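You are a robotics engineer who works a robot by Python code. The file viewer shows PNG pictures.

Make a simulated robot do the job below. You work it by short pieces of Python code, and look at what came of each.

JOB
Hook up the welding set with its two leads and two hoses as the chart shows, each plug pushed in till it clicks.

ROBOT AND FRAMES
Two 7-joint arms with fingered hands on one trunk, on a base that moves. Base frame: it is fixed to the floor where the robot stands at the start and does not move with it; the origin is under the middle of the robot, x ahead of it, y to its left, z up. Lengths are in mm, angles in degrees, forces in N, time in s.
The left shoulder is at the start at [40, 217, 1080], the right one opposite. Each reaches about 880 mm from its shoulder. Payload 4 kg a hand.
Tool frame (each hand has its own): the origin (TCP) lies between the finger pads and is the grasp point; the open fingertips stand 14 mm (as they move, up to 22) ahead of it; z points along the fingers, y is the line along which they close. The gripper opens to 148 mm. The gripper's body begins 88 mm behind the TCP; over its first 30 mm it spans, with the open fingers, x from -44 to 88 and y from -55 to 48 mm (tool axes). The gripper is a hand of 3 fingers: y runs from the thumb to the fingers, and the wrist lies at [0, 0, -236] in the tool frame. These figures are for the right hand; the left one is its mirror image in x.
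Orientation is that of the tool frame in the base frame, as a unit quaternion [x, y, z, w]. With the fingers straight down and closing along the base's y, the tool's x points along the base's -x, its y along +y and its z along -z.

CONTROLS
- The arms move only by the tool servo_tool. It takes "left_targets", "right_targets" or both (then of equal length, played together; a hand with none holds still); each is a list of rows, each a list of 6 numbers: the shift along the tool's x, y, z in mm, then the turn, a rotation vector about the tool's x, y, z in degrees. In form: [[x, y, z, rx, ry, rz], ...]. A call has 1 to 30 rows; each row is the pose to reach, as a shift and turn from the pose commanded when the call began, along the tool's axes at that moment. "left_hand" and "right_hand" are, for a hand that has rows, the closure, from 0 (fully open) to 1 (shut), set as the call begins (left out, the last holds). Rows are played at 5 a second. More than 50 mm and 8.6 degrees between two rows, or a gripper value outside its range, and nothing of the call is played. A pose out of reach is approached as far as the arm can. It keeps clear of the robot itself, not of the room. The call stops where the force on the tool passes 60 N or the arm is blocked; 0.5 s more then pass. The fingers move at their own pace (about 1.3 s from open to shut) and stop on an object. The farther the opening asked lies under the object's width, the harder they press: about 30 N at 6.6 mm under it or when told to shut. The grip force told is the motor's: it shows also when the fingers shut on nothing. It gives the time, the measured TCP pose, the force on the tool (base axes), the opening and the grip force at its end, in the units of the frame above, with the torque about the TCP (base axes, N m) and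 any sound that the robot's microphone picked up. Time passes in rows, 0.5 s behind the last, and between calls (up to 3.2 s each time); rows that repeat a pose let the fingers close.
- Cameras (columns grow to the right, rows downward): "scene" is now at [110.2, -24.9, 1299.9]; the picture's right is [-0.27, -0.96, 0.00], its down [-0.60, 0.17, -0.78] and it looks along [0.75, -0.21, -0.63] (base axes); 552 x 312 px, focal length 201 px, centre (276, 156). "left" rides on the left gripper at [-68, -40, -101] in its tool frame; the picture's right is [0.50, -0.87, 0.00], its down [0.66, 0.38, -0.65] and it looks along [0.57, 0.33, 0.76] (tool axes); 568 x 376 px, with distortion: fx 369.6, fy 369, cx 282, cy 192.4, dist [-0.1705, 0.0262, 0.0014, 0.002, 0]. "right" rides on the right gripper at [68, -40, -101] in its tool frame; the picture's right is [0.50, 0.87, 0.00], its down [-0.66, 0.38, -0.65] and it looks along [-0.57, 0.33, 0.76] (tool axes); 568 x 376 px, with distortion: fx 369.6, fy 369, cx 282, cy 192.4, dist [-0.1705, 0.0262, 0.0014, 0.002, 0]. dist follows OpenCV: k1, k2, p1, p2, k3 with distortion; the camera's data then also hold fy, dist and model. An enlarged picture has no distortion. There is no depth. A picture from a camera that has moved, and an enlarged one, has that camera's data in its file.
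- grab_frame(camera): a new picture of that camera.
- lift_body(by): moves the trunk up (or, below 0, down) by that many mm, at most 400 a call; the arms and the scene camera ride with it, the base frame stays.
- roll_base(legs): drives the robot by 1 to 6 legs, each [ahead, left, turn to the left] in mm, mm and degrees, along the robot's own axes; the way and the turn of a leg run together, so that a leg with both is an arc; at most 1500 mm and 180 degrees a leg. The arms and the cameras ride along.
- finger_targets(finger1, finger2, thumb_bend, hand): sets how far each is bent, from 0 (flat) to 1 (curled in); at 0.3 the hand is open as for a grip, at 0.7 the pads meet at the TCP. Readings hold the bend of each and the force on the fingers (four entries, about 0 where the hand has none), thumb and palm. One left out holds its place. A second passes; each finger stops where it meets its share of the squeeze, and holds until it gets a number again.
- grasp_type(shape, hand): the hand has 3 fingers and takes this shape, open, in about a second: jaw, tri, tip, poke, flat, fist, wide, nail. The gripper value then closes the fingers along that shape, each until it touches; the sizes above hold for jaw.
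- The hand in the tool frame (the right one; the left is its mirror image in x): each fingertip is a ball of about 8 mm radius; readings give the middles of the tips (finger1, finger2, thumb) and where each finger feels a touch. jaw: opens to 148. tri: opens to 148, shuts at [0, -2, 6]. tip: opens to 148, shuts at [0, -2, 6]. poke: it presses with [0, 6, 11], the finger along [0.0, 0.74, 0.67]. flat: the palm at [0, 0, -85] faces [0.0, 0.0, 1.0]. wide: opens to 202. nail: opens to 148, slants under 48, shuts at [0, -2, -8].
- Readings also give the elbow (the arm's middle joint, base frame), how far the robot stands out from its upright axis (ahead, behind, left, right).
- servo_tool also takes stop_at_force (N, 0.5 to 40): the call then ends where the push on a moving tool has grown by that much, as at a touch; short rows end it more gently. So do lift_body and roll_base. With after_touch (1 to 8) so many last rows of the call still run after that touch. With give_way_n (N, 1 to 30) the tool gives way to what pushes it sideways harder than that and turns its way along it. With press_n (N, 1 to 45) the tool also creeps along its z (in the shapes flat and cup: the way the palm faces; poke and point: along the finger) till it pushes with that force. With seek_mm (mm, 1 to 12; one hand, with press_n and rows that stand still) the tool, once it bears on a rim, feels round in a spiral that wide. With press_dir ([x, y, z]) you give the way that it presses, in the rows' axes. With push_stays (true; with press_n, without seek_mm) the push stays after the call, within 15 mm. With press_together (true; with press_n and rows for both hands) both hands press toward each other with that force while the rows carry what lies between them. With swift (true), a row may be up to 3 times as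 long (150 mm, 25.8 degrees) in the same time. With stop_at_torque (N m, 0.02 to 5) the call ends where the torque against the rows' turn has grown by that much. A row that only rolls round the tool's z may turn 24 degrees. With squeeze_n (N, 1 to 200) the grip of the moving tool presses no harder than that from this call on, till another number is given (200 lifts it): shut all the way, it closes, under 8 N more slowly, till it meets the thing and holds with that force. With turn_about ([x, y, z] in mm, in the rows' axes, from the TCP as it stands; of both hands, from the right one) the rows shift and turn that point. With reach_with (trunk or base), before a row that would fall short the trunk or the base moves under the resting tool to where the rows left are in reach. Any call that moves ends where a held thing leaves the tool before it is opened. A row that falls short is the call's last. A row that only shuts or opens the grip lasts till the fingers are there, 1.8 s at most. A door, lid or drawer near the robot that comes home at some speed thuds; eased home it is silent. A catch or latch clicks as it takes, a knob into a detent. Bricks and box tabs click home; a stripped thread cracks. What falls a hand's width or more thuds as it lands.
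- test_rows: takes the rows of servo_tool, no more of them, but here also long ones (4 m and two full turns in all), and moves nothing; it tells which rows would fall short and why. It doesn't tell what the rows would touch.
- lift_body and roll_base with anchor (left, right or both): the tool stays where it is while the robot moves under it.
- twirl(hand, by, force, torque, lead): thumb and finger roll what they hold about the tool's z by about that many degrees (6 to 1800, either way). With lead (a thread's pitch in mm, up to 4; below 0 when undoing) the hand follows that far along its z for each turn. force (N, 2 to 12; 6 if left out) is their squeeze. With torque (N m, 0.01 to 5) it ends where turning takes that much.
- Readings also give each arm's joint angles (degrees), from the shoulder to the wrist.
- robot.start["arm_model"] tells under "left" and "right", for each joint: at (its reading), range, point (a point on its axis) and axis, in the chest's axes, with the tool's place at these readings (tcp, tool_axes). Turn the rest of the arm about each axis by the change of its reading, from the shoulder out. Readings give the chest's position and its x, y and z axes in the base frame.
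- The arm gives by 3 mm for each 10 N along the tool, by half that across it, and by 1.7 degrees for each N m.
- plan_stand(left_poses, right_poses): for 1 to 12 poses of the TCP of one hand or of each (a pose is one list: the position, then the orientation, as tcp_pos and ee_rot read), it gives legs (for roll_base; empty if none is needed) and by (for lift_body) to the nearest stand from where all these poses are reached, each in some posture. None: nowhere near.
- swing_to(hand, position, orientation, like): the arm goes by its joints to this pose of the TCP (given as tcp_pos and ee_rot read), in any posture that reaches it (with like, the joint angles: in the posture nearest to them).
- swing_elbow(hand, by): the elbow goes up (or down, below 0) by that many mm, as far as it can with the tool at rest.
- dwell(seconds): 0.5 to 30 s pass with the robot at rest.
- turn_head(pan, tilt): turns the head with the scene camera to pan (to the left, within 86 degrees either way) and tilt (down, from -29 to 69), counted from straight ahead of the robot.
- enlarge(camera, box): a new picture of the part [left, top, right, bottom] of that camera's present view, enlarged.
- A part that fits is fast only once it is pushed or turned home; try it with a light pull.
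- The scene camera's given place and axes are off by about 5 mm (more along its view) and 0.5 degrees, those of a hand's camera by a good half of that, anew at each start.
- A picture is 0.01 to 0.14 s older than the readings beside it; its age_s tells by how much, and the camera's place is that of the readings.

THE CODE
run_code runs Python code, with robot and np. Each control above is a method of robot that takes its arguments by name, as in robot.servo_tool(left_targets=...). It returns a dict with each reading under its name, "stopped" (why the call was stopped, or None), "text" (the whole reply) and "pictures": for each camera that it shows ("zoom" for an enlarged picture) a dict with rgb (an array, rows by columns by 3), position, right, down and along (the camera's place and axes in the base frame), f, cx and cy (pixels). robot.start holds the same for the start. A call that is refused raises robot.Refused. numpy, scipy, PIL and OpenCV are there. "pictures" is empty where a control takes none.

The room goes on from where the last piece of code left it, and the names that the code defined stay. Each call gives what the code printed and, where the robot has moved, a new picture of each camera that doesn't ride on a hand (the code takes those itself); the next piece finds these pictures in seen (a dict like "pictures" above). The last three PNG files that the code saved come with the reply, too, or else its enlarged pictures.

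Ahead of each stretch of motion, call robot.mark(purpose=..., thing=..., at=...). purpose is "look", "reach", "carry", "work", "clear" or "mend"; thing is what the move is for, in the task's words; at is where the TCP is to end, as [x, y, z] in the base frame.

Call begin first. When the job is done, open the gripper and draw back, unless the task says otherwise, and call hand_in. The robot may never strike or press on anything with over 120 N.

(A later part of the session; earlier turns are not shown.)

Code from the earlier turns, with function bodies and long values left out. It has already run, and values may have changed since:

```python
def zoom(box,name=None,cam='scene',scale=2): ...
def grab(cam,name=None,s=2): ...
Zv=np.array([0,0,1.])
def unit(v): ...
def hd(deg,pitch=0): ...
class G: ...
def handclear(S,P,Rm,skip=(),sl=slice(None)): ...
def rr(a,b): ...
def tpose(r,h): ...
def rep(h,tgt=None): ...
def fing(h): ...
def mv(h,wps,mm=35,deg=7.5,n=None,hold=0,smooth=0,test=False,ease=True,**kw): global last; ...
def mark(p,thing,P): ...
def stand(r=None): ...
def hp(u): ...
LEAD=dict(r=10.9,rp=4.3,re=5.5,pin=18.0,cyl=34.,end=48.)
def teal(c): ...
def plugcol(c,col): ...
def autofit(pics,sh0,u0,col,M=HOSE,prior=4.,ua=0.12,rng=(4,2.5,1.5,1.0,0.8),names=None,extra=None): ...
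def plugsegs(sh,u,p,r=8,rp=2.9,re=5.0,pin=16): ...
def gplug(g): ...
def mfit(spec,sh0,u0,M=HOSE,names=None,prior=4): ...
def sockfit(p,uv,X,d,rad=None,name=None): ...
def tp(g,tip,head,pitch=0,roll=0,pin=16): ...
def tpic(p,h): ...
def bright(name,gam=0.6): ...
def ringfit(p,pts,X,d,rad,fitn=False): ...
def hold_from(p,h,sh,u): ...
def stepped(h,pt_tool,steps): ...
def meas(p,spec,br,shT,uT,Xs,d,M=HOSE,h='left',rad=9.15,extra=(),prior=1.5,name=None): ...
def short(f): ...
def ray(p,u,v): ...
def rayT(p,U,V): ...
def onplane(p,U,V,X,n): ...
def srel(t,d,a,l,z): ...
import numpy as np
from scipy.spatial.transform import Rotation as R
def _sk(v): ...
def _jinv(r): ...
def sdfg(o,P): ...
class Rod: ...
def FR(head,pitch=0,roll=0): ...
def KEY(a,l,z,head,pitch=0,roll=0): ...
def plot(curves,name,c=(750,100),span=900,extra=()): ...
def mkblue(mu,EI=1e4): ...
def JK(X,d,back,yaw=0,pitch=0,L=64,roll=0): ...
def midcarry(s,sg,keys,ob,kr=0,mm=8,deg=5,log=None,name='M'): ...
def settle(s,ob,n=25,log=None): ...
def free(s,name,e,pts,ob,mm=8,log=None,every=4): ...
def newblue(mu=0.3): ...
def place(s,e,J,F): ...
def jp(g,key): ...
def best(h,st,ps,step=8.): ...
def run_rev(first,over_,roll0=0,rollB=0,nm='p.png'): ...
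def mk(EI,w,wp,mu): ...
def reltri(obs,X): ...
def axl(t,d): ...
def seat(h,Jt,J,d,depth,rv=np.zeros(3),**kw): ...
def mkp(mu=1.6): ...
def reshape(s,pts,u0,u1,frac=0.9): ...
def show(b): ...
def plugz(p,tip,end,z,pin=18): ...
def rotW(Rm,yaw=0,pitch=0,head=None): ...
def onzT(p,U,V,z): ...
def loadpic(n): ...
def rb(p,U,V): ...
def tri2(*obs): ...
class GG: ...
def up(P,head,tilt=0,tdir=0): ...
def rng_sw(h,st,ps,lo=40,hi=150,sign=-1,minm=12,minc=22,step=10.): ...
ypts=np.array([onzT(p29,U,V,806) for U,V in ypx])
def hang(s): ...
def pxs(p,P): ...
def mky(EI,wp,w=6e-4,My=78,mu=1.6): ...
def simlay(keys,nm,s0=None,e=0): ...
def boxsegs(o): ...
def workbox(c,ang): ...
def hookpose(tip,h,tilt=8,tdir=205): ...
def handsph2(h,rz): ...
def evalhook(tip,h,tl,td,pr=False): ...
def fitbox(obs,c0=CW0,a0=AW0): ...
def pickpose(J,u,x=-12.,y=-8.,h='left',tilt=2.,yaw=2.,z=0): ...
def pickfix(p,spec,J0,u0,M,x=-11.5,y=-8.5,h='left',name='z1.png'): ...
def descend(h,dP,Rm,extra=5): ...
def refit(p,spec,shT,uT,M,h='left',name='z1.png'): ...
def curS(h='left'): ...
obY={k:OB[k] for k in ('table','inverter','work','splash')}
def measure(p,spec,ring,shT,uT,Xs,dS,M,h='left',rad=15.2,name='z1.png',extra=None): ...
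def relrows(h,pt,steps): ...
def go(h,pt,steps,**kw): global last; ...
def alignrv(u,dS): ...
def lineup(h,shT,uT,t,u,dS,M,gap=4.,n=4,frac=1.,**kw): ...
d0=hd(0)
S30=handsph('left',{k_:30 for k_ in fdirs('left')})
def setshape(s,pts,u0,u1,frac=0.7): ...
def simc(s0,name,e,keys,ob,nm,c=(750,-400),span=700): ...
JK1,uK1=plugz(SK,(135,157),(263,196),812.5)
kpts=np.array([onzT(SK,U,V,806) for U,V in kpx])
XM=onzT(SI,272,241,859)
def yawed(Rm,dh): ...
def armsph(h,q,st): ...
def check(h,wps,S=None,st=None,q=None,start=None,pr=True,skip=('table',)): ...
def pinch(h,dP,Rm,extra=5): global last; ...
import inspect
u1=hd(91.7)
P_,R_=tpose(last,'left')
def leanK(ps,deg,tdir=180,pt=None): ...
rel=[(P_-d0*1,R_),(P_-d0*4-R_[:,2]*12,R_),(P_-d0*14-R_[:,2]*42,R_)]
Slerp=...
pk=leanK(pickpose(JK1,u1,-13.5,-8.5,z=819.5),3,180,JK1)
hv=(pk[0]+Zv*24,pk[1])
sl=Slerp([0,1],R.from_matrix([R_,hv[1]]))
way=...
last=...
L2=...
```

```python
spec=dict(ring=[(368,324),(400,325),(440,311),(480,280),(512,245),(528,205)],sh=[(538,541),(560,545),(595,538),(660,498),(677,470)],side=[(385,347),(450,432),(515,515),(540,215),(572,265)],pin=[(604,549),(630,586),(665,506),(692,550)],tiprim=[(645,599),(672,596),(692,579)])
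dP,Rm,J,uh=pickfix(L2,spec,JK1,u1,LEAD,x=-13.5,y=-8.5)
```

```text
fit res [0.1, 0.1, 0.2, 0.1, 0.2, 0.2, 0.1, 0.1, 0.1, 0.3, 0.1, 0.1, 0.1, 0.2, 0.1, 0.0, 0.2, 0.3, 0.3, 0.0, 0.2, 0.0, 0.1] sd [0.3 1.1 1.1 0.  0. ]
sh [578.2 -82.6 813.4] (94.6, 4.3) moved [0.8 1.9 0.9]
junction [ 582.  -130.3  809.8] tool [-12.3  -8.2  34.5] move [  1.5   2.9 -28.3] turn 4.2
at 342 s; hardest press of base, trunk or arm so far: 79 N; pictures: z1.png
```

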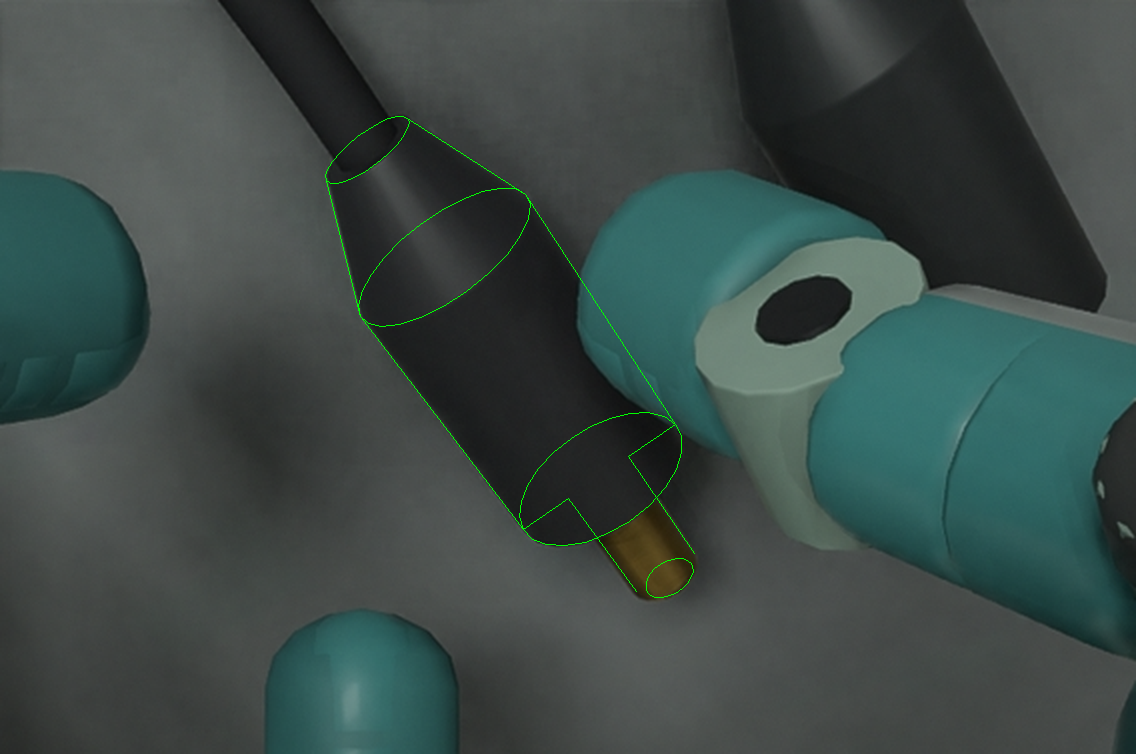

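```python
J=np.array([581.4,-130.7,812.5]); uh=hd(93.5)
pk=leanK(pickpose(J,uh,-13.5,-8.5,z=817.5),3,180,J)
P_,R_=tpose(last,'left'); dP=pk[0]-P_; print(dP)
o=check('left',[(pk[0]-Zv*4,pk[1])])
if o['ok']:
    mark('reach','black lead plug (for INVERTER MINUS)',pk[0])
    pinch('left',dP,pk[1])
    L1=zoom([220,110,450,262],'z1.png','left')
```

```text
[  1.3   1.5 -26.4]
check {'err': 0.1, 'arm': (19.8, 'inverter', 12, 2), 'hand': (13.2, 'inverter', 4, 2), 'marg': 25} [  87.   52. -122.  101.   95.  -67.   75.] sw 116
left stop stopped in row 7 (left hand): the force on the tool changed by as much as was asked; the commanded pose now lies on the row's line, as far along as the tool got t 344.2 P [ 590.4 -117.8  816.3] F [ 0.1 -0.5 -0.1] T [ 0.  0. -0.] q [  88.   53. -122.  102.   96.  -68.   75.] sw 115 elbow [ 409.   42. 1207.] err [ 1.1 -0.8  3.4] 0.25
  >> left_touch: [-, -, [-4.9, -33.3, 15.7]]
  >> left joints allow a turn about the tool's z of: [240.0, -100.0]
  >> hardest press of base, trunk or arm so far: 79 N
  >> stops so far: 2
  >> stopped in row 7 (left hand): the force on the tool changed by as much as was asked; the commanded pose now lies on the row's line, as far along as the tool got
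[array([ 607.6, -143.2,  810. ]), array([604.6, -91.3, 811.8]), array([ 561. , -118.6,  808.9])]
left stop None t 346.7 P [ 589.5 -116.4  816.4] F [ 0.4 -0.2  0. ] T [-0.  0. -0.] q [  88.   53. -122.  102.   95.  -68.   75.] sw 115 elbow [ 411.   41. 1202.] 
  >> left_mean force: [0.04, 0.0, 0.31]
  >> left_touch: [[-1.2, 1.7, 3.2], [5.3, 2.7, 2.0], [2.0, -18.7, 5.0]]
  >> right_mean force: [0.14, 0.17, -0.16]
  >> left joints allow a turn about the tool's z of: [240.0, -100.0]
  >> hardest press of base, trunk or arm so far: 79 N
  >> stops so far: 2
left tips [[-4.4, 5.1, 1.6], [7.3, 7.0, 2.6], [-0.3, -22.1, 4.7]] bend [0.72, 0.71, 0.62] ff [25.2, 22.1, 0.1, 0.0, 30.3, 0.0] w 22.2 gf 30.0
at 347 s; hardest press of base, trunk or arm so far: 79 N; pictures: scene, z1.png
```

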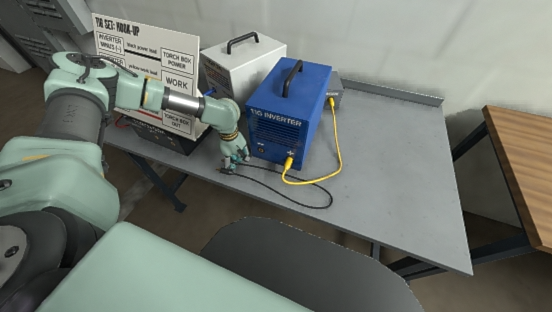

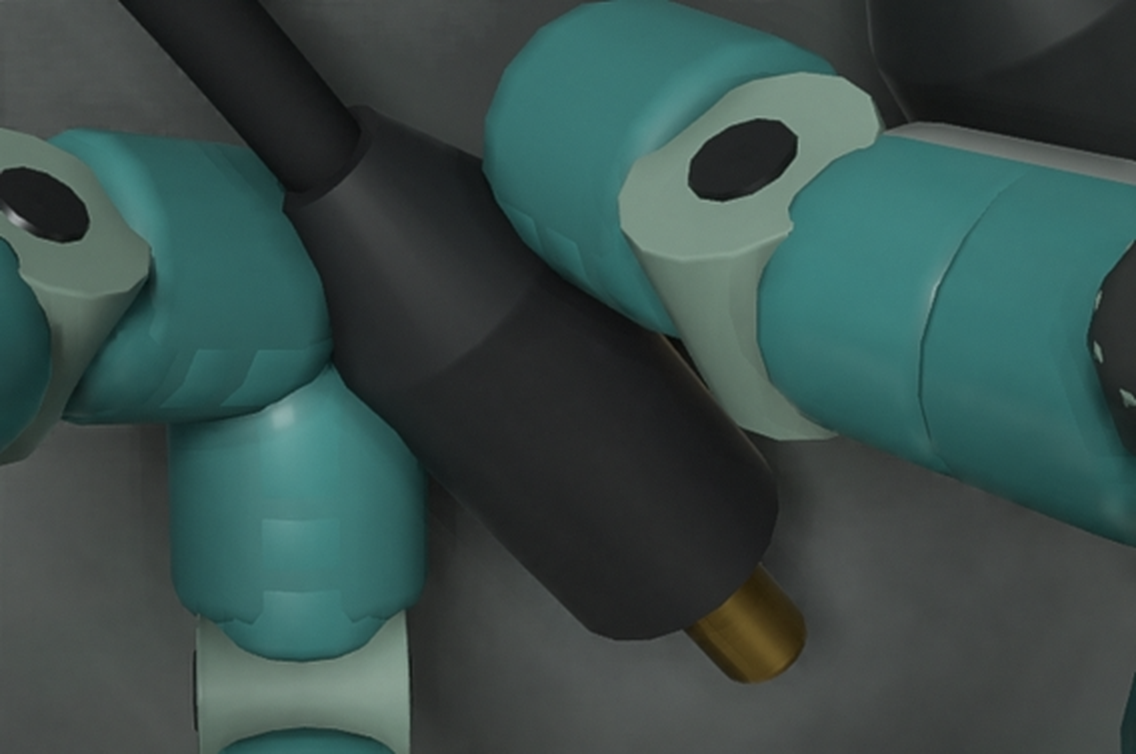

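```python
spec=dict(ring=[(400,388),(440,375),(480,347),(510,318),(535,285)],sh=[(600,634),(630,639),(675,630),(720,604),(757,565),(776,520),(776,490)],side=[(440,485),(510,555),(580,622),(670,345),(720,403),(760,452)],pin=[(693,638),(724,669),(770,574),(798,608)],tiprim=[(745,683),(780,674),(802,645)],rear=[(288,203),(360,107),(375,113)])
P_,R_=tpose(last,'left')
shT,uT=refit(L1,spec,R_.T@(J+uh*48-P_),R_.T@uh,LEAD,'left','z1.png')
gK=GG('left',shT,uT)
st=stand()
for roll in (-20,-10,0,10,20,30):
    ps=gK.pose(XM,d0,roll)
    print(roll,ps[0].round(0),handclear(ps[0],ps[1],curS('left')) if False else '',[(s,m,c) for s,q_,m,c in rng_sw('left',st,ps)])
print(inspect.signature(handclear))
```

```text
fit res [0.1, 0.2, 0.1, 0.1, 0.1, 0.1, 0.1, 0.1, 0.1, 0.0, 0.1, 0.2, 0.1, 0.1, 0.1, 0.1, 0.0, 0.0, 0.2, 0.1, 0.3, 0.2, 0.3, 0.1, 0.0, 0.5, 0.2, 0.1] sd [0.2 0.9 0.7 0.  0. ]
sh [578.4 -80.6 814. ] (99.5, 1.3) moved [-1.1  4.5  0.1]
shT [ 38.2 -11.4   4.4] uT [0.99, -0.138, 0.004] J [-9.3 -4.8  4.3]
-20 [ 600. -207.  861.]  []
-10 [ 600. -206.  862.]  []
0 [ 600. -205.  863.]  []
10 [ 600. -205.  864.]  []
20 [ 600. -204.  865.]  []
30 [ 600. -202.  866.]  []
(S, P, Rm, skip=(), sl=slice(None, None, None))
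at 347 s; hardest press of base, trunk or arm so far: 79 N; pictures: z1.png
```

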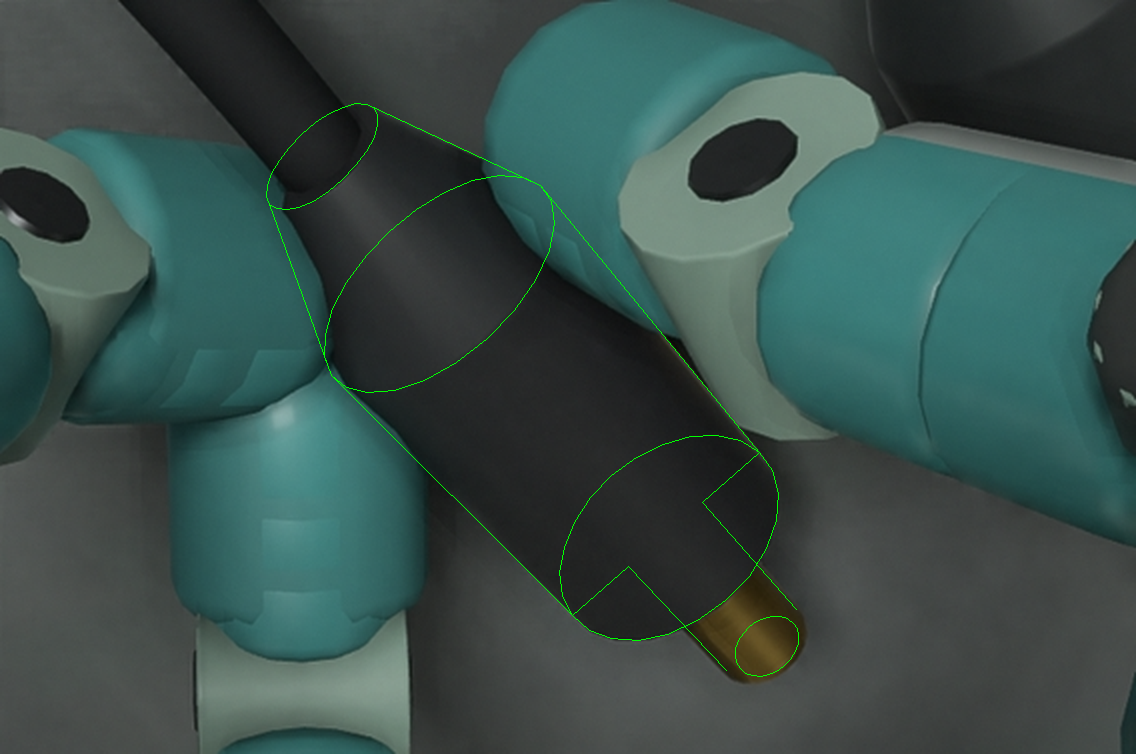

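```python
S=curS('left')
for roll in (-50,-40,-30,-20,-10,0,10,20,30,40,50):
    ps=gK.pose(XM,d0,roll)
    o=rng_sw('left',st,ps,minc=-30,minm=5)
    print(roll,ps[0].round(0),handclear(S,ps[0],ps[1]),[(s,m,c) for s,q_,m,c in o[::2]])
print(np.round(S,0).tolist())
```

```text
-50 [ 600. -207.  857.] (-5.3, 'inverter', 23) [(100, 10, 2), (120, 19, 2)]
-40 [ 600. -207.  858.] (-9.2, 'inverter', 31) [(90, 10, -9), (110, 30, -9), (130, 11, -9)]
-30 [ 600. -207.  860.] (-7.0, 'inverter', 31) [(80, 12, -7), (100, 40, -7), (120, 20, -7)]
-20 [ 600. -207.  861.] (-5.3, 'inverter', 23) [(70, 13, 2), (90, 41, 2), (110, 31, 2), (130, 10, 2)]
-10 [ 600. -206.  862.] (-5.3, 'inverter', 23) [(60, 15, 10), (80, 41, 10), (100, 41, 10), (120, 19, 10)]
0 [ 600. -205.  863.] (-5.3, 'inverter', 23) [(50, 16, 14), (70, 41, 14), (90, 41, 14), (110, 30, 14), (130, 7, 14)]
10 [ 600. -205.  864.] (-5.3, 'inverter', 23) [(40, 14, 12), (60, 42, 12), (80, 42, 12), (100, 42, 12), (120, 17, 12)]
20 [ 600. -204.  865.] (-5.3, 'inverter', 23) [(40, 27, 14), (60, 45, 14), (80, 45, 14), (100, 45, 14), (120, 17, 14)]
30 [ 600. -202.  866.] (-5.3, 'inverter', 23) [(40, 36, 20), (60, 48, 20), (80, 46, 20), (100, 40, 20), (120, 18, 20)]
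40 [ 600. -201.  866.] (-15.9, 'board', 31) [(40, 42, -16), (60, 41, -16), (80, 37, -16), (100, 27, -16), (120, 9, -16)]
50 [ 600. -200.  866.] (-44.5, 'board', 31) []
[[-6.0, 3.0, 2.0, 8.0], [-12.0, 7.0, -4.0, 8.0], [-19.0, 11.0, -11.0, 9.0], [-27.0, 16.0, -24.0, 10.0], [-36.0, 21.0, -38.0, 10.0], [-35.0, 20.0, -63.0, 11.0], [-35.0, 20.0, -88.0, 11.0], [9.0, 5.0, 3.0, 8.0], [15.0, 9.0, -4.0, 8.0], [21.0, 12.0, -10.0, 9.0], [30.0, 17.0, -24.0, 10.0], [38.0, 22.0, -38.0, 10.0], [36.0, 21.0, -63.0, 11.0], [35.0, 20.0, -88.0, 11.0], [0.0, -22.0, 5.0, 8.0], [0.0, -29.0, -2.0, 8.0], [0.0, -37.0, -10.0, 9.0], [0.0, -46.0, -25.0, 10.0], [0.0, -55.0, -40.0, 10.0], [0.0, -47.0, -64.0, 11.0], [0.0, -40.0, -88.0, 11.0], [-31.0, 18.0, -101.0, 17.0], [24.0, -14.0, -101.0, 16.0], [31.0, 18.0, -101.0, 17.0], [-24.0, -14.0, -101.0, 16.0], [0.0, -36.0, -101.0, 17.0], [-0.0, 28.0, -101.0, 16.0], [0.0, 0.0, -122.0, 38.0], [0.0, 0.0, -150.0, 34.0], [0.0, 0.0, -175.0, 35.0], [0.0, 0.0, -200.0, 42.0], [0.0, 0.0, -236.0, 50.0], [-77.0, -44.0, -116.0, 18.0], [-55.0, -32.0, -115.0, 10.0]]
at 347 s; hardest press of base, trunk or arm so far: 79 N; pictures: none, as the robot has not moved
```

```python
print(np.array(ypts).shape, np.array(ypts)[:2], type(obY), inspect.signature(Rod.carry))
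kp=np.array(kpts)+[-4,-3,0]
kp=kp if np.array(ypts).shape[1]==3 else kp[:,:2]
def mkk(EI=4000,wp=0.35,mu=1.2):
    s=Rod(kp,93.5,94.7,ds=17,EI=EI,w=6e-4,wp=wp,rc=3.2,rp=10.5,lp=66,mu=mu); s.My=78; s.kh=0.09; return s
blk=mkk()
print(blk.plug(0),blk.plug(1),blk.Lc)
keysK=[KEY(583,-131,826,97),KEY(575,-140,848,80),KEY(566,-165,860,45),KEY(563,-192,860,10),KEY(564,-199.4,860,0),KEY(592,-199.4,860,0)]
s1=simc(blk,'h',0,keysK,obY,'z1.png',c=(580,-300),span=500)
print('free plug',s1.plug(1)[0].round(0),hp(s1.plug(1)[1]))
```

```text
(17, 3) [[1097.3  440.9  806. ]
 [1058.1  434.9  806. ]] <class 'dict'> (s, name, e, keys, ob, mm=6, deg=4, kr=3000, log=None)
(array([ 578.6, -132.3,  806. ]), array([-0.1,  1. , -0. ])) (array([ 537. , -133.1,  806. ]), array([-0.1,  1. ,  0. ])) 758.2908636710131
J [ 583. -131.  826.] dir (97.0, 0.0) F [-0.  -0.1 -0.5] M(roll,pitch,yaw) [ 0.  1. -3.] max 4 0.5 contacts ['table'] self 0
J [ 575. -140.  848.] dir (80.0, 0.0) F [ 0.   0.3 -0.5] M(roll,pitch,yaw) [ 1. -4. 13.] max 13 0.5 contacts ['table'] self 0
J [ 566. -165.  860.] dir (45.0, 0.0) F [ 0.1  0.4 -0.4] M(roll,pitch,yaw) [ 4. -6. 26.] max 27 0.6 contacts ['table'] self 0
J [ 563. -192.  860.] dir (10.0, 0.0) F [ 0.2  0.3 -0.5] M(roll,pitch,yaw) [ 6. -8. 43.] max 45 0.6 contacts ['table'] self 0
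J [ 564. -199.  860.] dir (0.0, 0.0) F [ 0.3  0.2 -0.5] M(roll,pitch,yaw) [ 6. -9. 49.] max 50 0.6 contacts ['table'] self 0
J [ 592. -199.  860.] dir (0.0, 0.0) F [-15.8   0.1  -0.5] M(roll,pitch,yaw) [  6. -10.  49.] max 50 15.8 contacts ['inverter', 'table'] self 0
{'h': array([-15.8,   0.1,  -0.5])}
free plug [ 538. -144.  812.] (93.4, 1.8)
at 347 s; hardest press of base, trunk or arm so far: 79 N; pictures: z1.png
```

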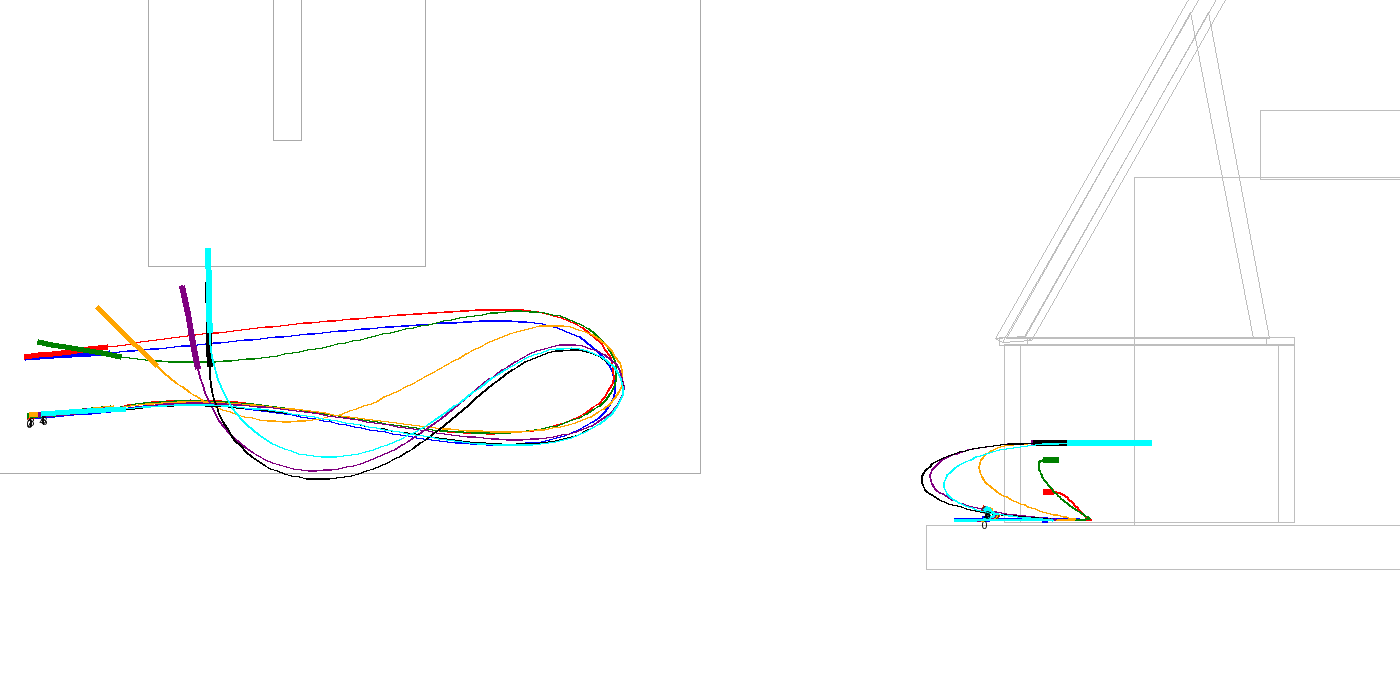

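```python
keys=[KEY(585,-129,826,99,1,-3),KEY(576,-138,848,82,0,-3),KEY(566,-165,860,45,0,-3),KEY(561,-192,860,10,0,-3),KEY(562,-199.4,860,0,0,-3)]
wps=[jp(gK,k) for k in keys]
P_,R_=tpose(last,'left'); print(wps[0][0]-P_, rr(R_,wps[0][1]))
o=check('left',wps)
if o['ok'] and o['hand'][0]>8:
    mark('carry','black lead plug to INVERTER MINUS',wps[-1][0])
    mv('left',wps,mm=20,deg=6.5)
    fing('left')
    L1=zoom([260,130,480,276],'z1.png','left')
```

```text
[-0.1 -3.4 14.4] 0.3784313082476263
check {'err': 0.2, 'arm': (20.7, 'inverter', 12, 0), 'hand': (11.5, 'inverter', 11, 12), 'marg': 25} [  89.   48. -115.  110.  103.  -75.  -13.] sw 108
left stop None t 350.9 P [ 570.6 -206.9  865. ] F [-1.4 -0.7 -0.1] T [-0.  -0.1  0. ] q [  89.   49. -114.  112.  102.  -76.  -12.] sw 107 elbow [ 429.   26. 1214.] err [ 0.1 -1.7  0.4] 0.54
  >> left_touch: [[-1.2, -0.3, 2.6], [8.1, 0.6, 2.6], [3.0, -18.8, 4.4]]
  >> left joints allow a turn about the tool's z of: [160.0, -190.0]
  >> hardest press of base, trunk or arm so far: 79 N
  >> stops so far: 2
left tips [[-3.8, 3.6, 2.8], [8.5, 6.2, 2.8], [-0.1, -23.0, 5.2]] bend [0.72, 0.7, 0.61] ff [18.7, 18.6, 0.0, 0.1, 29.7, 0.0] w 21.9 gf 21.0
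at 351 s; hardest press of base, trunk or arm so far: 79 N; pictures: scene, z1.png
```

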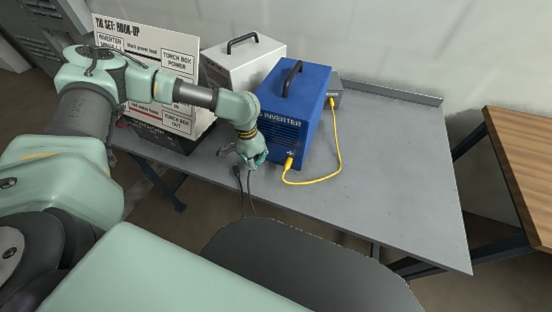

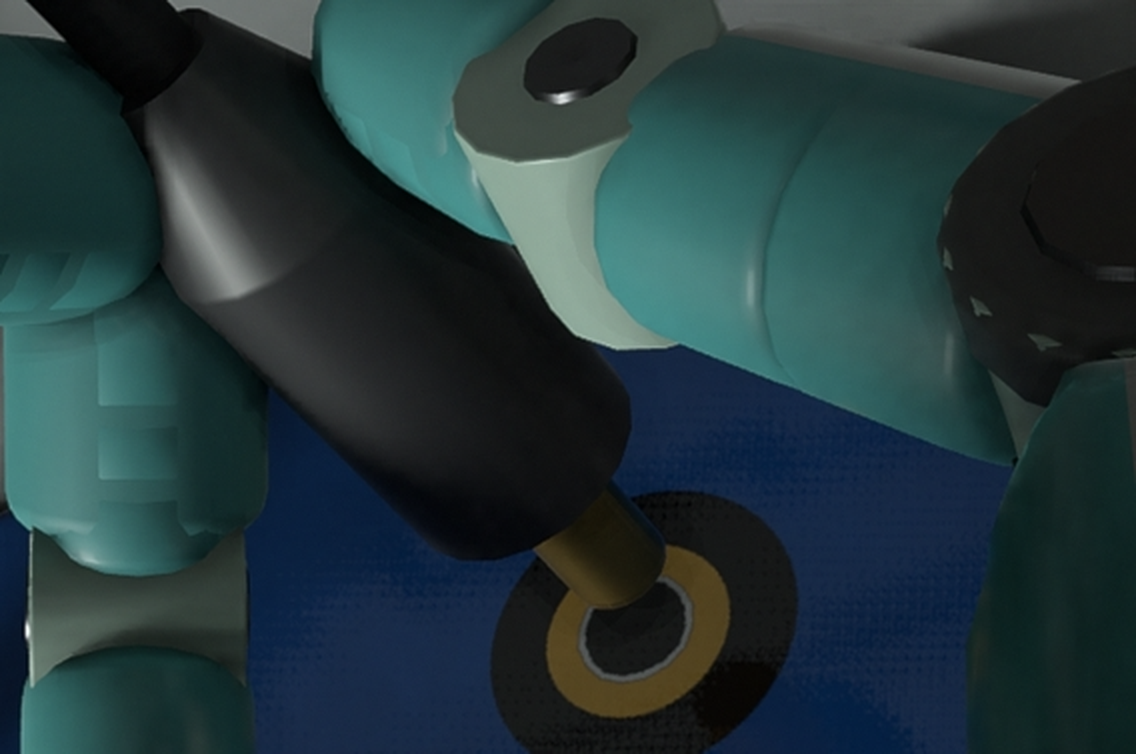

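```python
p=zoom([190,120,310,230],'z2.png','scene')
p2=zoom([215,145,265,185],'z3.png','scene')
L0=grab('left','z1.png')
```

```text
at 351 s; hardest press of base, trunk or arm so far: 79 N; pictures: z2.png, z3.png, z1.png
```

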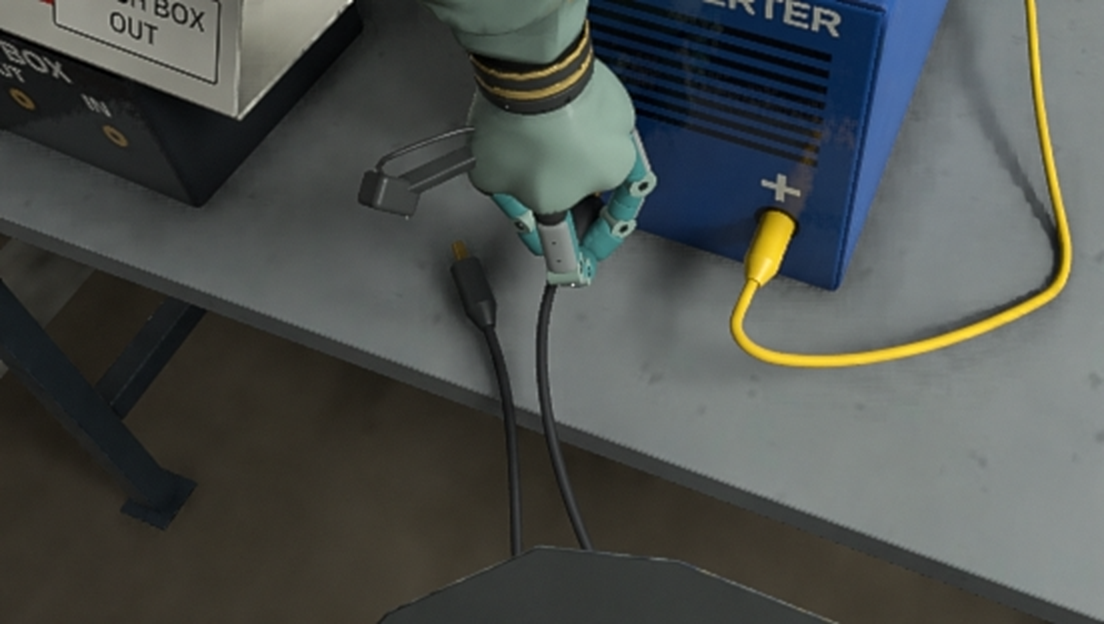

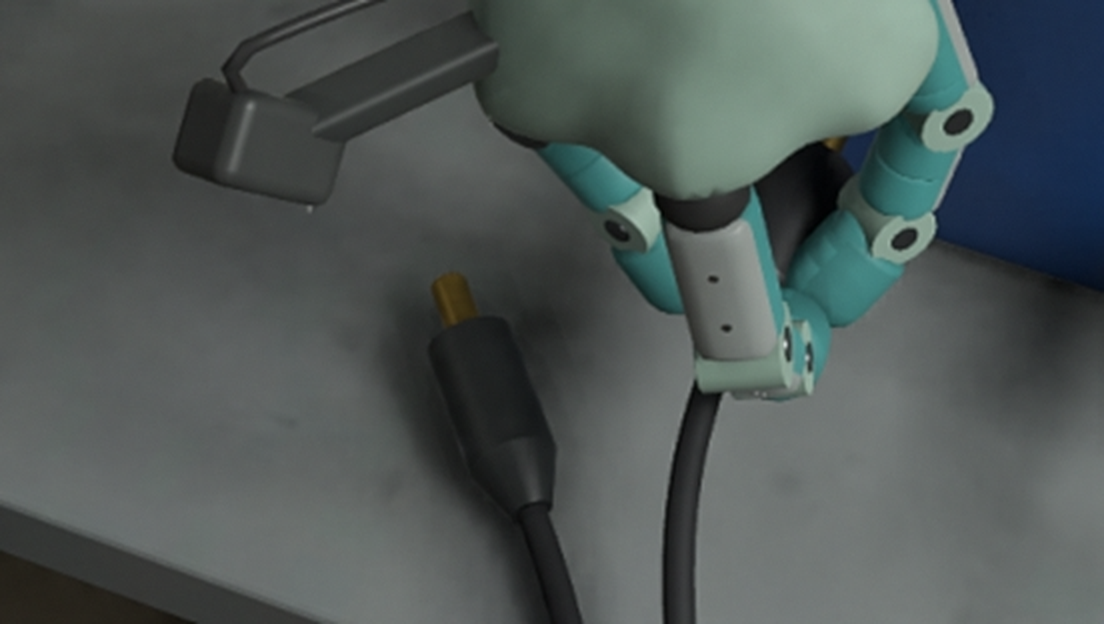

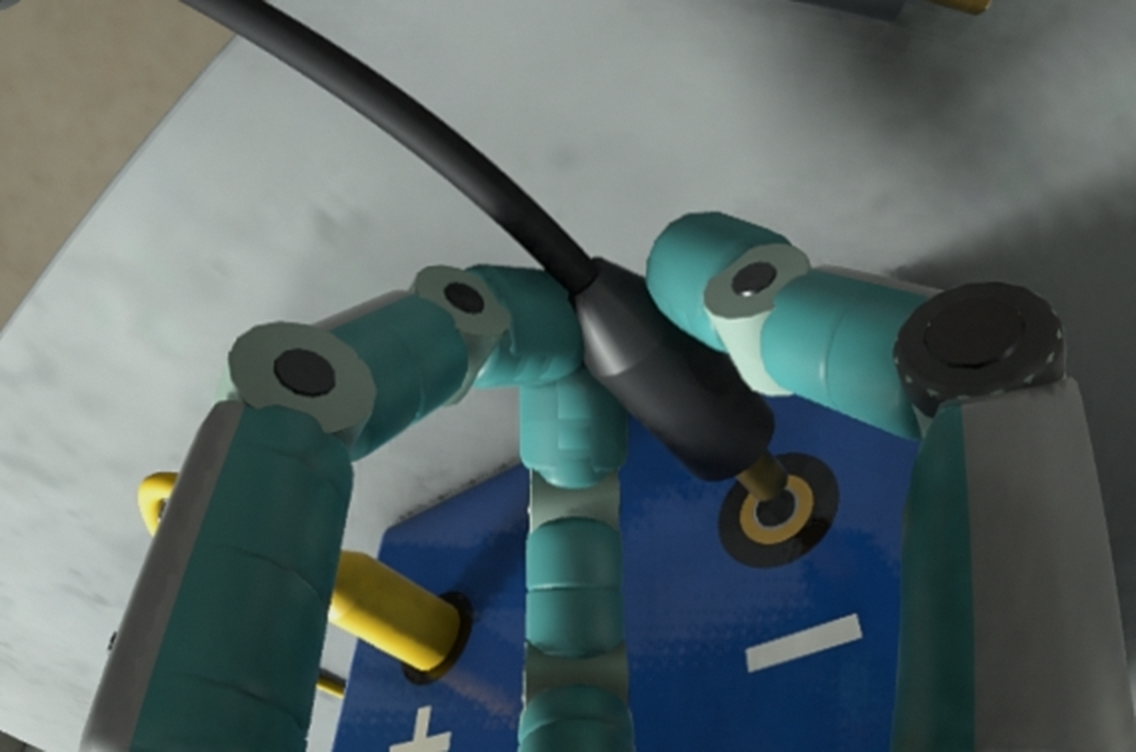

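```python
spec=dict(ring=[(190,301),(235,299),(275,281),(310,255),(338,222)],sh=[(460,558),(490,560),(530,547),(575,520),(610,482),(628,440),(629,400)],side=[(215,330),(320,432),(430,543),(575,335),(605,362)],pin=[(543,557),(585,598),(622,492),(657,532)],tiprim=[(605,608),(640,598),(662,572)],rear=[(123,105),(183,10),(205,12)])
ring=[(491,665),(500,618),(523,575),(650,493),(700,492),(750,508),(785,548),(797,605),(785,665),(752,715),(712,750),(502,715),(525,748)]
shT,uT,t,u,Xs=measure(L1,spec,ring,shT,uT,XM,d0,LEAD)
Jf,uf=plugz(p2,(448,277),(535,510),812.5); print('free',Jf,hp(uf))
```

```text
fit res [0.1, 0.3, 0.3, 0.2, 0.2, 0.1, 0.0, 0.1, 0.1, 0.1, 0.0, 0.1, 0.1, 0.3, 0.2, 0.6, 0.2, 0.2, 0.0, 0.2, 0.2, 0.1, 0.0, 0.0, 0.5, 0.0, 0.0] sd [0.7 0.3 0.6 0.  0. ]
sh [ 612.1 -200.2  862.2] (2.3, 3.1) moved [1.8 1.9 0. ]
shT [ 39.8 -13.5   4.3] uT [0.985, -0.168, -0.043] J [-7.5 -5.4  6.4]
ring [ 641.1 -203.5  860.7] (0.0, 0.0) rms 0.08
tip rel socket: along -11.0 left 3.9 up 2.4 | yaw 2.3 pitch 3.1
tip [ 580.2 -109.4  812.5] junction [ 529.6 -159.5  812.5] len 71.2 (44.7, 0.0)
free [ 529.6 -159.5  812.5] (44.7, 0.0)
at 351 s; hardest press of base, trunk or arm so far: 79 N; pictures: z1.png
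```

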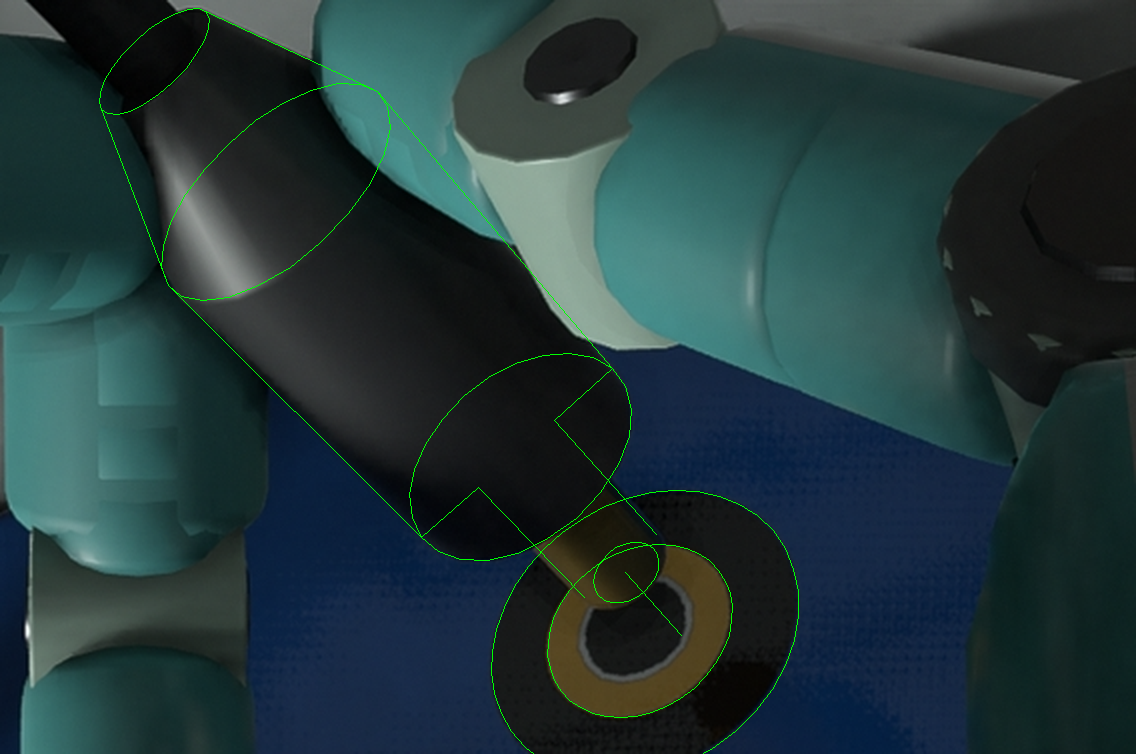

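```python
dIn=unit(hd(-0.5)+Zv*np.tan(np.radians(3)))
tr=-t-d0*3.0; rv_=alignrv(u,dIn); lat=tr-d0*(tr@d0)
P_,R_=tpose(last,'left')
mark('carry','black lead plug to INVERTER MINUS',P_+tr)
go('left',shT+uT*LEAD['pin'],[(lat*min(1,k/3)+d0*(tr@d0)*k/4,rv_*min(1,k/3)) for k in range(1,5)]+[(tr,rv_)],stop_at_force=5)
L1=zoom([300,180,470,293],'z1.png','left')
```

```text
left stop None t 352.3 P [ 577.8 -207.3  862.3] F [-0.5 -0.1 -0.7] T [ 0. -0.  0.] q [  89.   48. -114.  109.  103.  -76.  -16.] sw 107 elbow [ 433.   20. 1211.] 
  >> left_touch: [[-2.0, 0.0, 3.4], [8.1, 1.1, 3.1], [1.8, -18.7, 4.3]]
  >> left joints allow a turn about the tool's z of: [160.0, -190.0]
  >> hardest press of base, trunk or arm so far: 79 N
  >> stops so far: 2
left tips [[-3.8, 3.6, 2.8], [8.5, 6.2, 2.8], [-0.1, -23.0, 5.2]] bend [0.72, 0.7, 0.61] ff [16.1, 16.1, 0.0, 0.0, 26.3, 0.0] w 22.2 gf 20.8
at 352 s; hardest press of base, trunk or arm so far: 79 N; pictures: scene, z1.png
```

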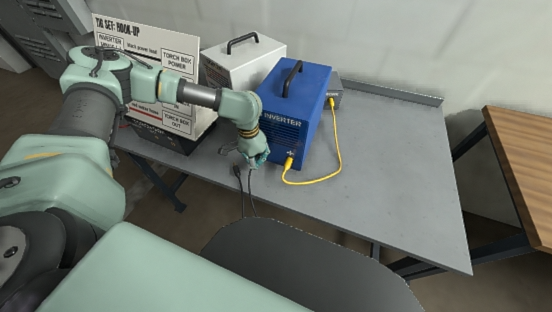

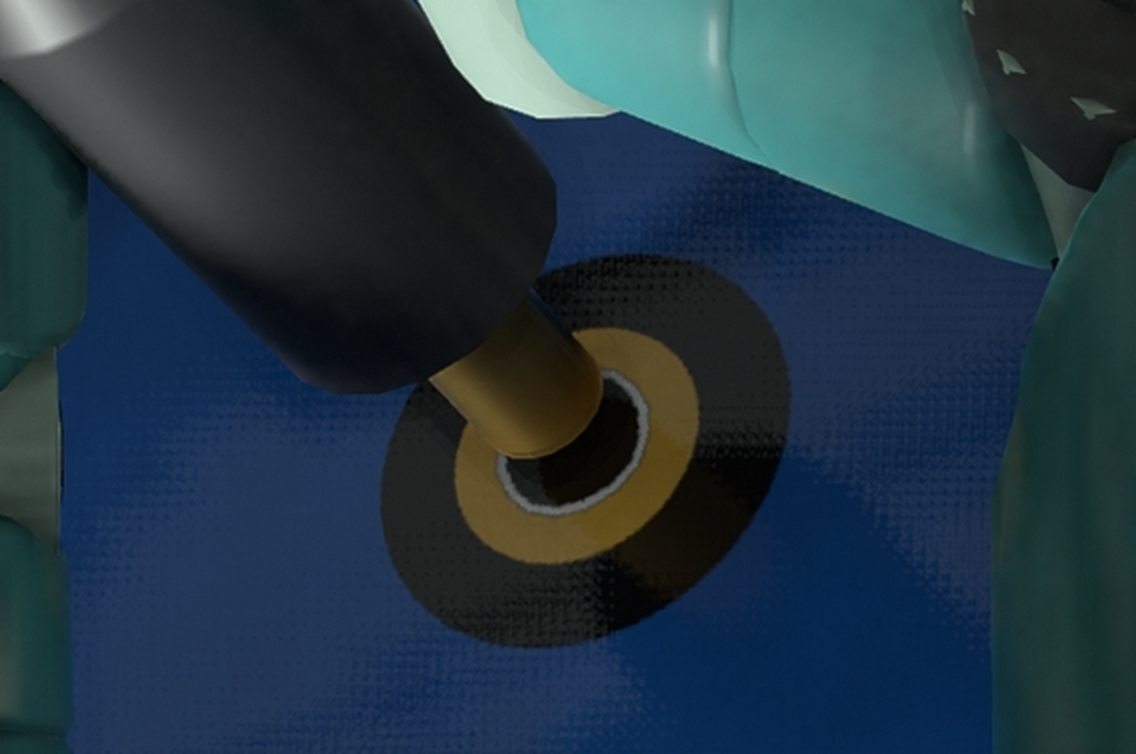

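```python
spec=dict(ring=[(20,55),(60,49),(100,25)],sh=[(320,387),(350,393),(400,388),(460,358),(510,315),(545,265),(556,215)],side=[(90,168),(190,268),(290,368),(505,115),(535,152)],pin=[(440,388),(485,440),(545,303),(590,355)],tiprim=[(520,458),(560,448),(595,412)])
ring=[(381,515),(392,445),(415,392),(560,267),(630,254),(700,267),(760,310),(790,385),(778,470),(735,550),(660,615),(560,647),(470,634),(405,585)]
shT,uT,t,u,Xs=measure(L1,spec,ring,shT,uT,Xs,d0,LEAD)
```

```text
fit res [0.1, 0.2, 0.0, 0.1, 0.1, 0.0, 0.1, 0.0, 0.1, 0.1, 0.0, 0.0, 0.0, 0.1, 0.1, 0.2, 0.4, 0.4, 0.4, 0.2, 0.1, 0.0] sd [1.2 0.5 1.  0.  0. ]
sh [ 619.  -203.2  860. ] (359.3, 3.4) moved [ 0.3 -0.2 -0. ]
shT [ 40.2 -13.3   4.4] uT [0.985, -0.166, -0.048] J [-7.1 -5.4  6.7]
ring [ 640.  -203.4  861.9] (0.0, 0.0) rms 0.11
tip rel socket: along -3.1 left 0.0 up -0.8 | yaw -0.7 pitch 3.4
at 352 s; hardest press of base, trunk or arm so far: 79 N; pictures: z1.png
```

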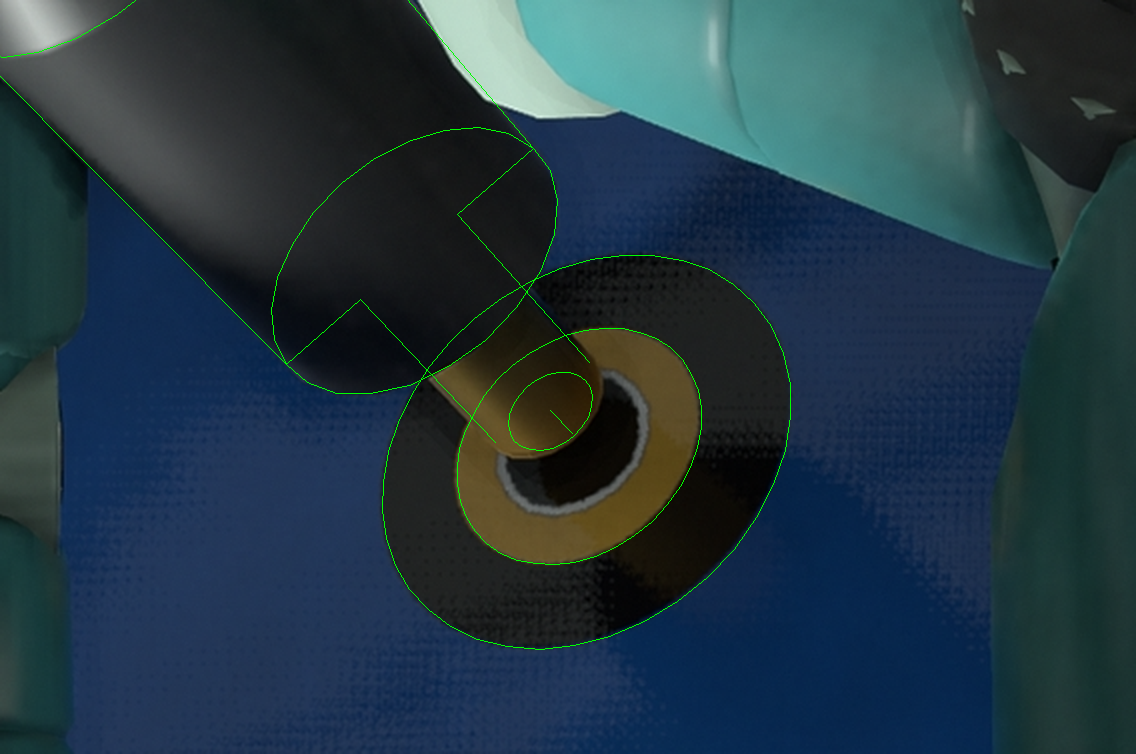

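```python
P_,R_=tpose(last,'left'); gp=np.array([2.,-7.,4.])
S=curS('left')
for ln in (0,8,10,12,14):
    Q=R.from_rotvec(np.cross(Zv,-d0)*np.radians(ln)).as_matrix(); G=P_+R_@gp+d0*21.1+Zv*2
    print(ln,handclear(S,G-Q@R_@gp,Q@R_),handclear(S,G-Q@R_@gp-d0*10,Q@R_))
mark('work','black lead plug into INVERTER MINUS',P_+d0*11)
z3=np.zeros(3)
go('left',gp,[(d0*k+Zv*0.6,z3) for k in (2.5,5,8,11)],stop_at_force=6)
L1=zoom([300,180,470,293],'z1.png','left')
```

```text
0 (-2.7, 'inverter', 11) (7.3, 'inverter', 11)
8 (3.7, 'inverter', 11) (13.7, 'inverter', 11)
10 (5.4, 'inverter', 11) (15.4, 'inverter', 11)
12 (7.1, 'inverter', 11) (17.1, 'inverter', 11)
14 (8.9, 'inverter', 11) (18.9, 'inverter', 11)
left stop None t 353.7 P [ 587.2 -205.9  861.6] F [-4.9 -0.3 -1.2] T [-0.   0.   0.1] q [  89.   47. -113.  107.  104.  -76.  -18.] sw 107 elbow [ 437.   16. 1212.] 
  >> left_touch: [[-2.4, 0.4, 3.3], [7.4, 0.6, 2.1], [2.0, -18.5, 5.1]]
  >> left joints allow a turn about the tool's z of: [160.0, -200.0]
  >> hardest press of base, trunk or arm so far: 79 N
  >> stops so far: 2
left tips [[-3.8, 3.6, 2.8], [8.5, 6.2, 2.8], [-0.1, -23.0, 5.2]] bend [0.72, 0.7, 0.61] ff [22.4, 21.9, 0.0, 0.0, 35.5, 0.0] w 22.7 gf 29.6
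at 354 s; hardest press of base, trunk or arm so far: 79 N; pictures: scene, z1.png
```

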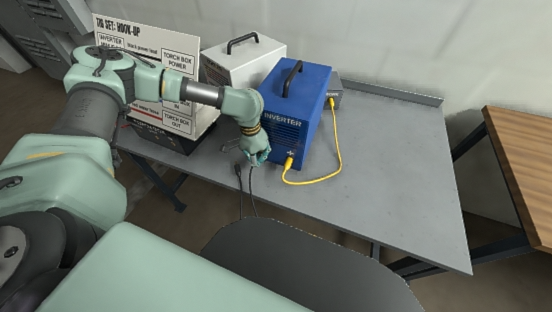

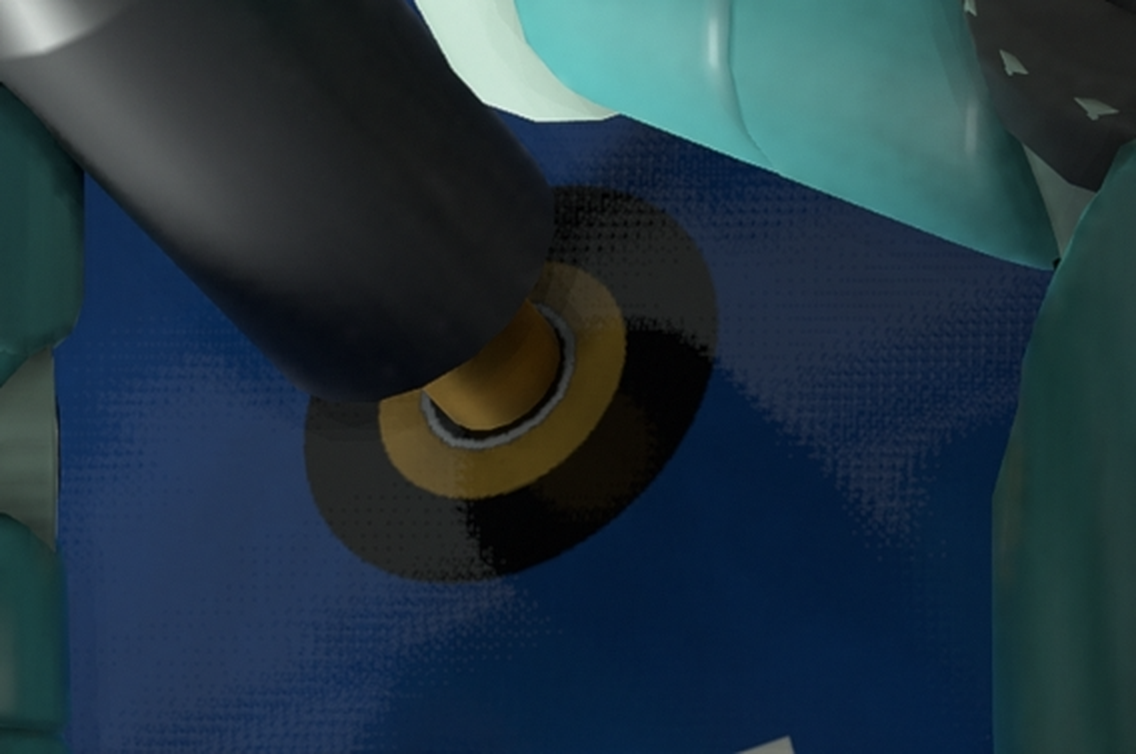

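```python
rvL=np.cross(Zv,-d0)*11
P_,R_=tpose(last,'left')
o=check('left',[(P_+d0*3,R.from_rotvec(np.radians(rvL)).as_matrix()@R_),(P_+d0*12,R.from_rotvec(np.radians(rvL)).as_matrix()@R_)])
if o['ok']:
    go('left',gp,[(d0*3.5*k/4+Zv*2.5*k/4,rvL*k/4) for k in range(1,5)],stop_at_force=12)
    L1=zoom([280,150,500,296],'z1.png','left')
```

```text
check {'err': 0.1, 'arm': (31.5, 'inverter', 12, 0), 'hand': (4.8, 'inverter', 11, 3), 'marg': 29} [  86.   50. -113.  113.   87.  -72.  -10.] sw 106
left stop None t 355.2 P [ 590.5 -207.2  862.9] F [-2.9  0.6 -4. ] T [-0.1  0.2  0.1] q [  87.   51. -112.  116.   88.  -73.   -8.] sw 106 elbow [ 424.   32. 1205.] 
  >> left_touch: [[-2.3, -0.1, 3.4], [7.9, 1.0, 3.6], [1.9, -19.3, 5.1]]
  >> left joints allow a turn about the tool's z of: [160.0, -180.0]
  >> hardest press of base, trunk or arm so far: 79 N
  >> stops so far: 2
left tips [[-2.0, 4.0, 3.1], [9.6, 4.9, 2.8], [-0.1, -23.0, 5.2]] bend [0.72, 0.7, 0.61] ff [22.9, 20.2, 0.1, 0.1, 35.7, 0.0] w 22.7 gf 30.2
at 355 s; hardest press of base, trunk or arm so far: 79 N; pictures: scene, z1.png
```

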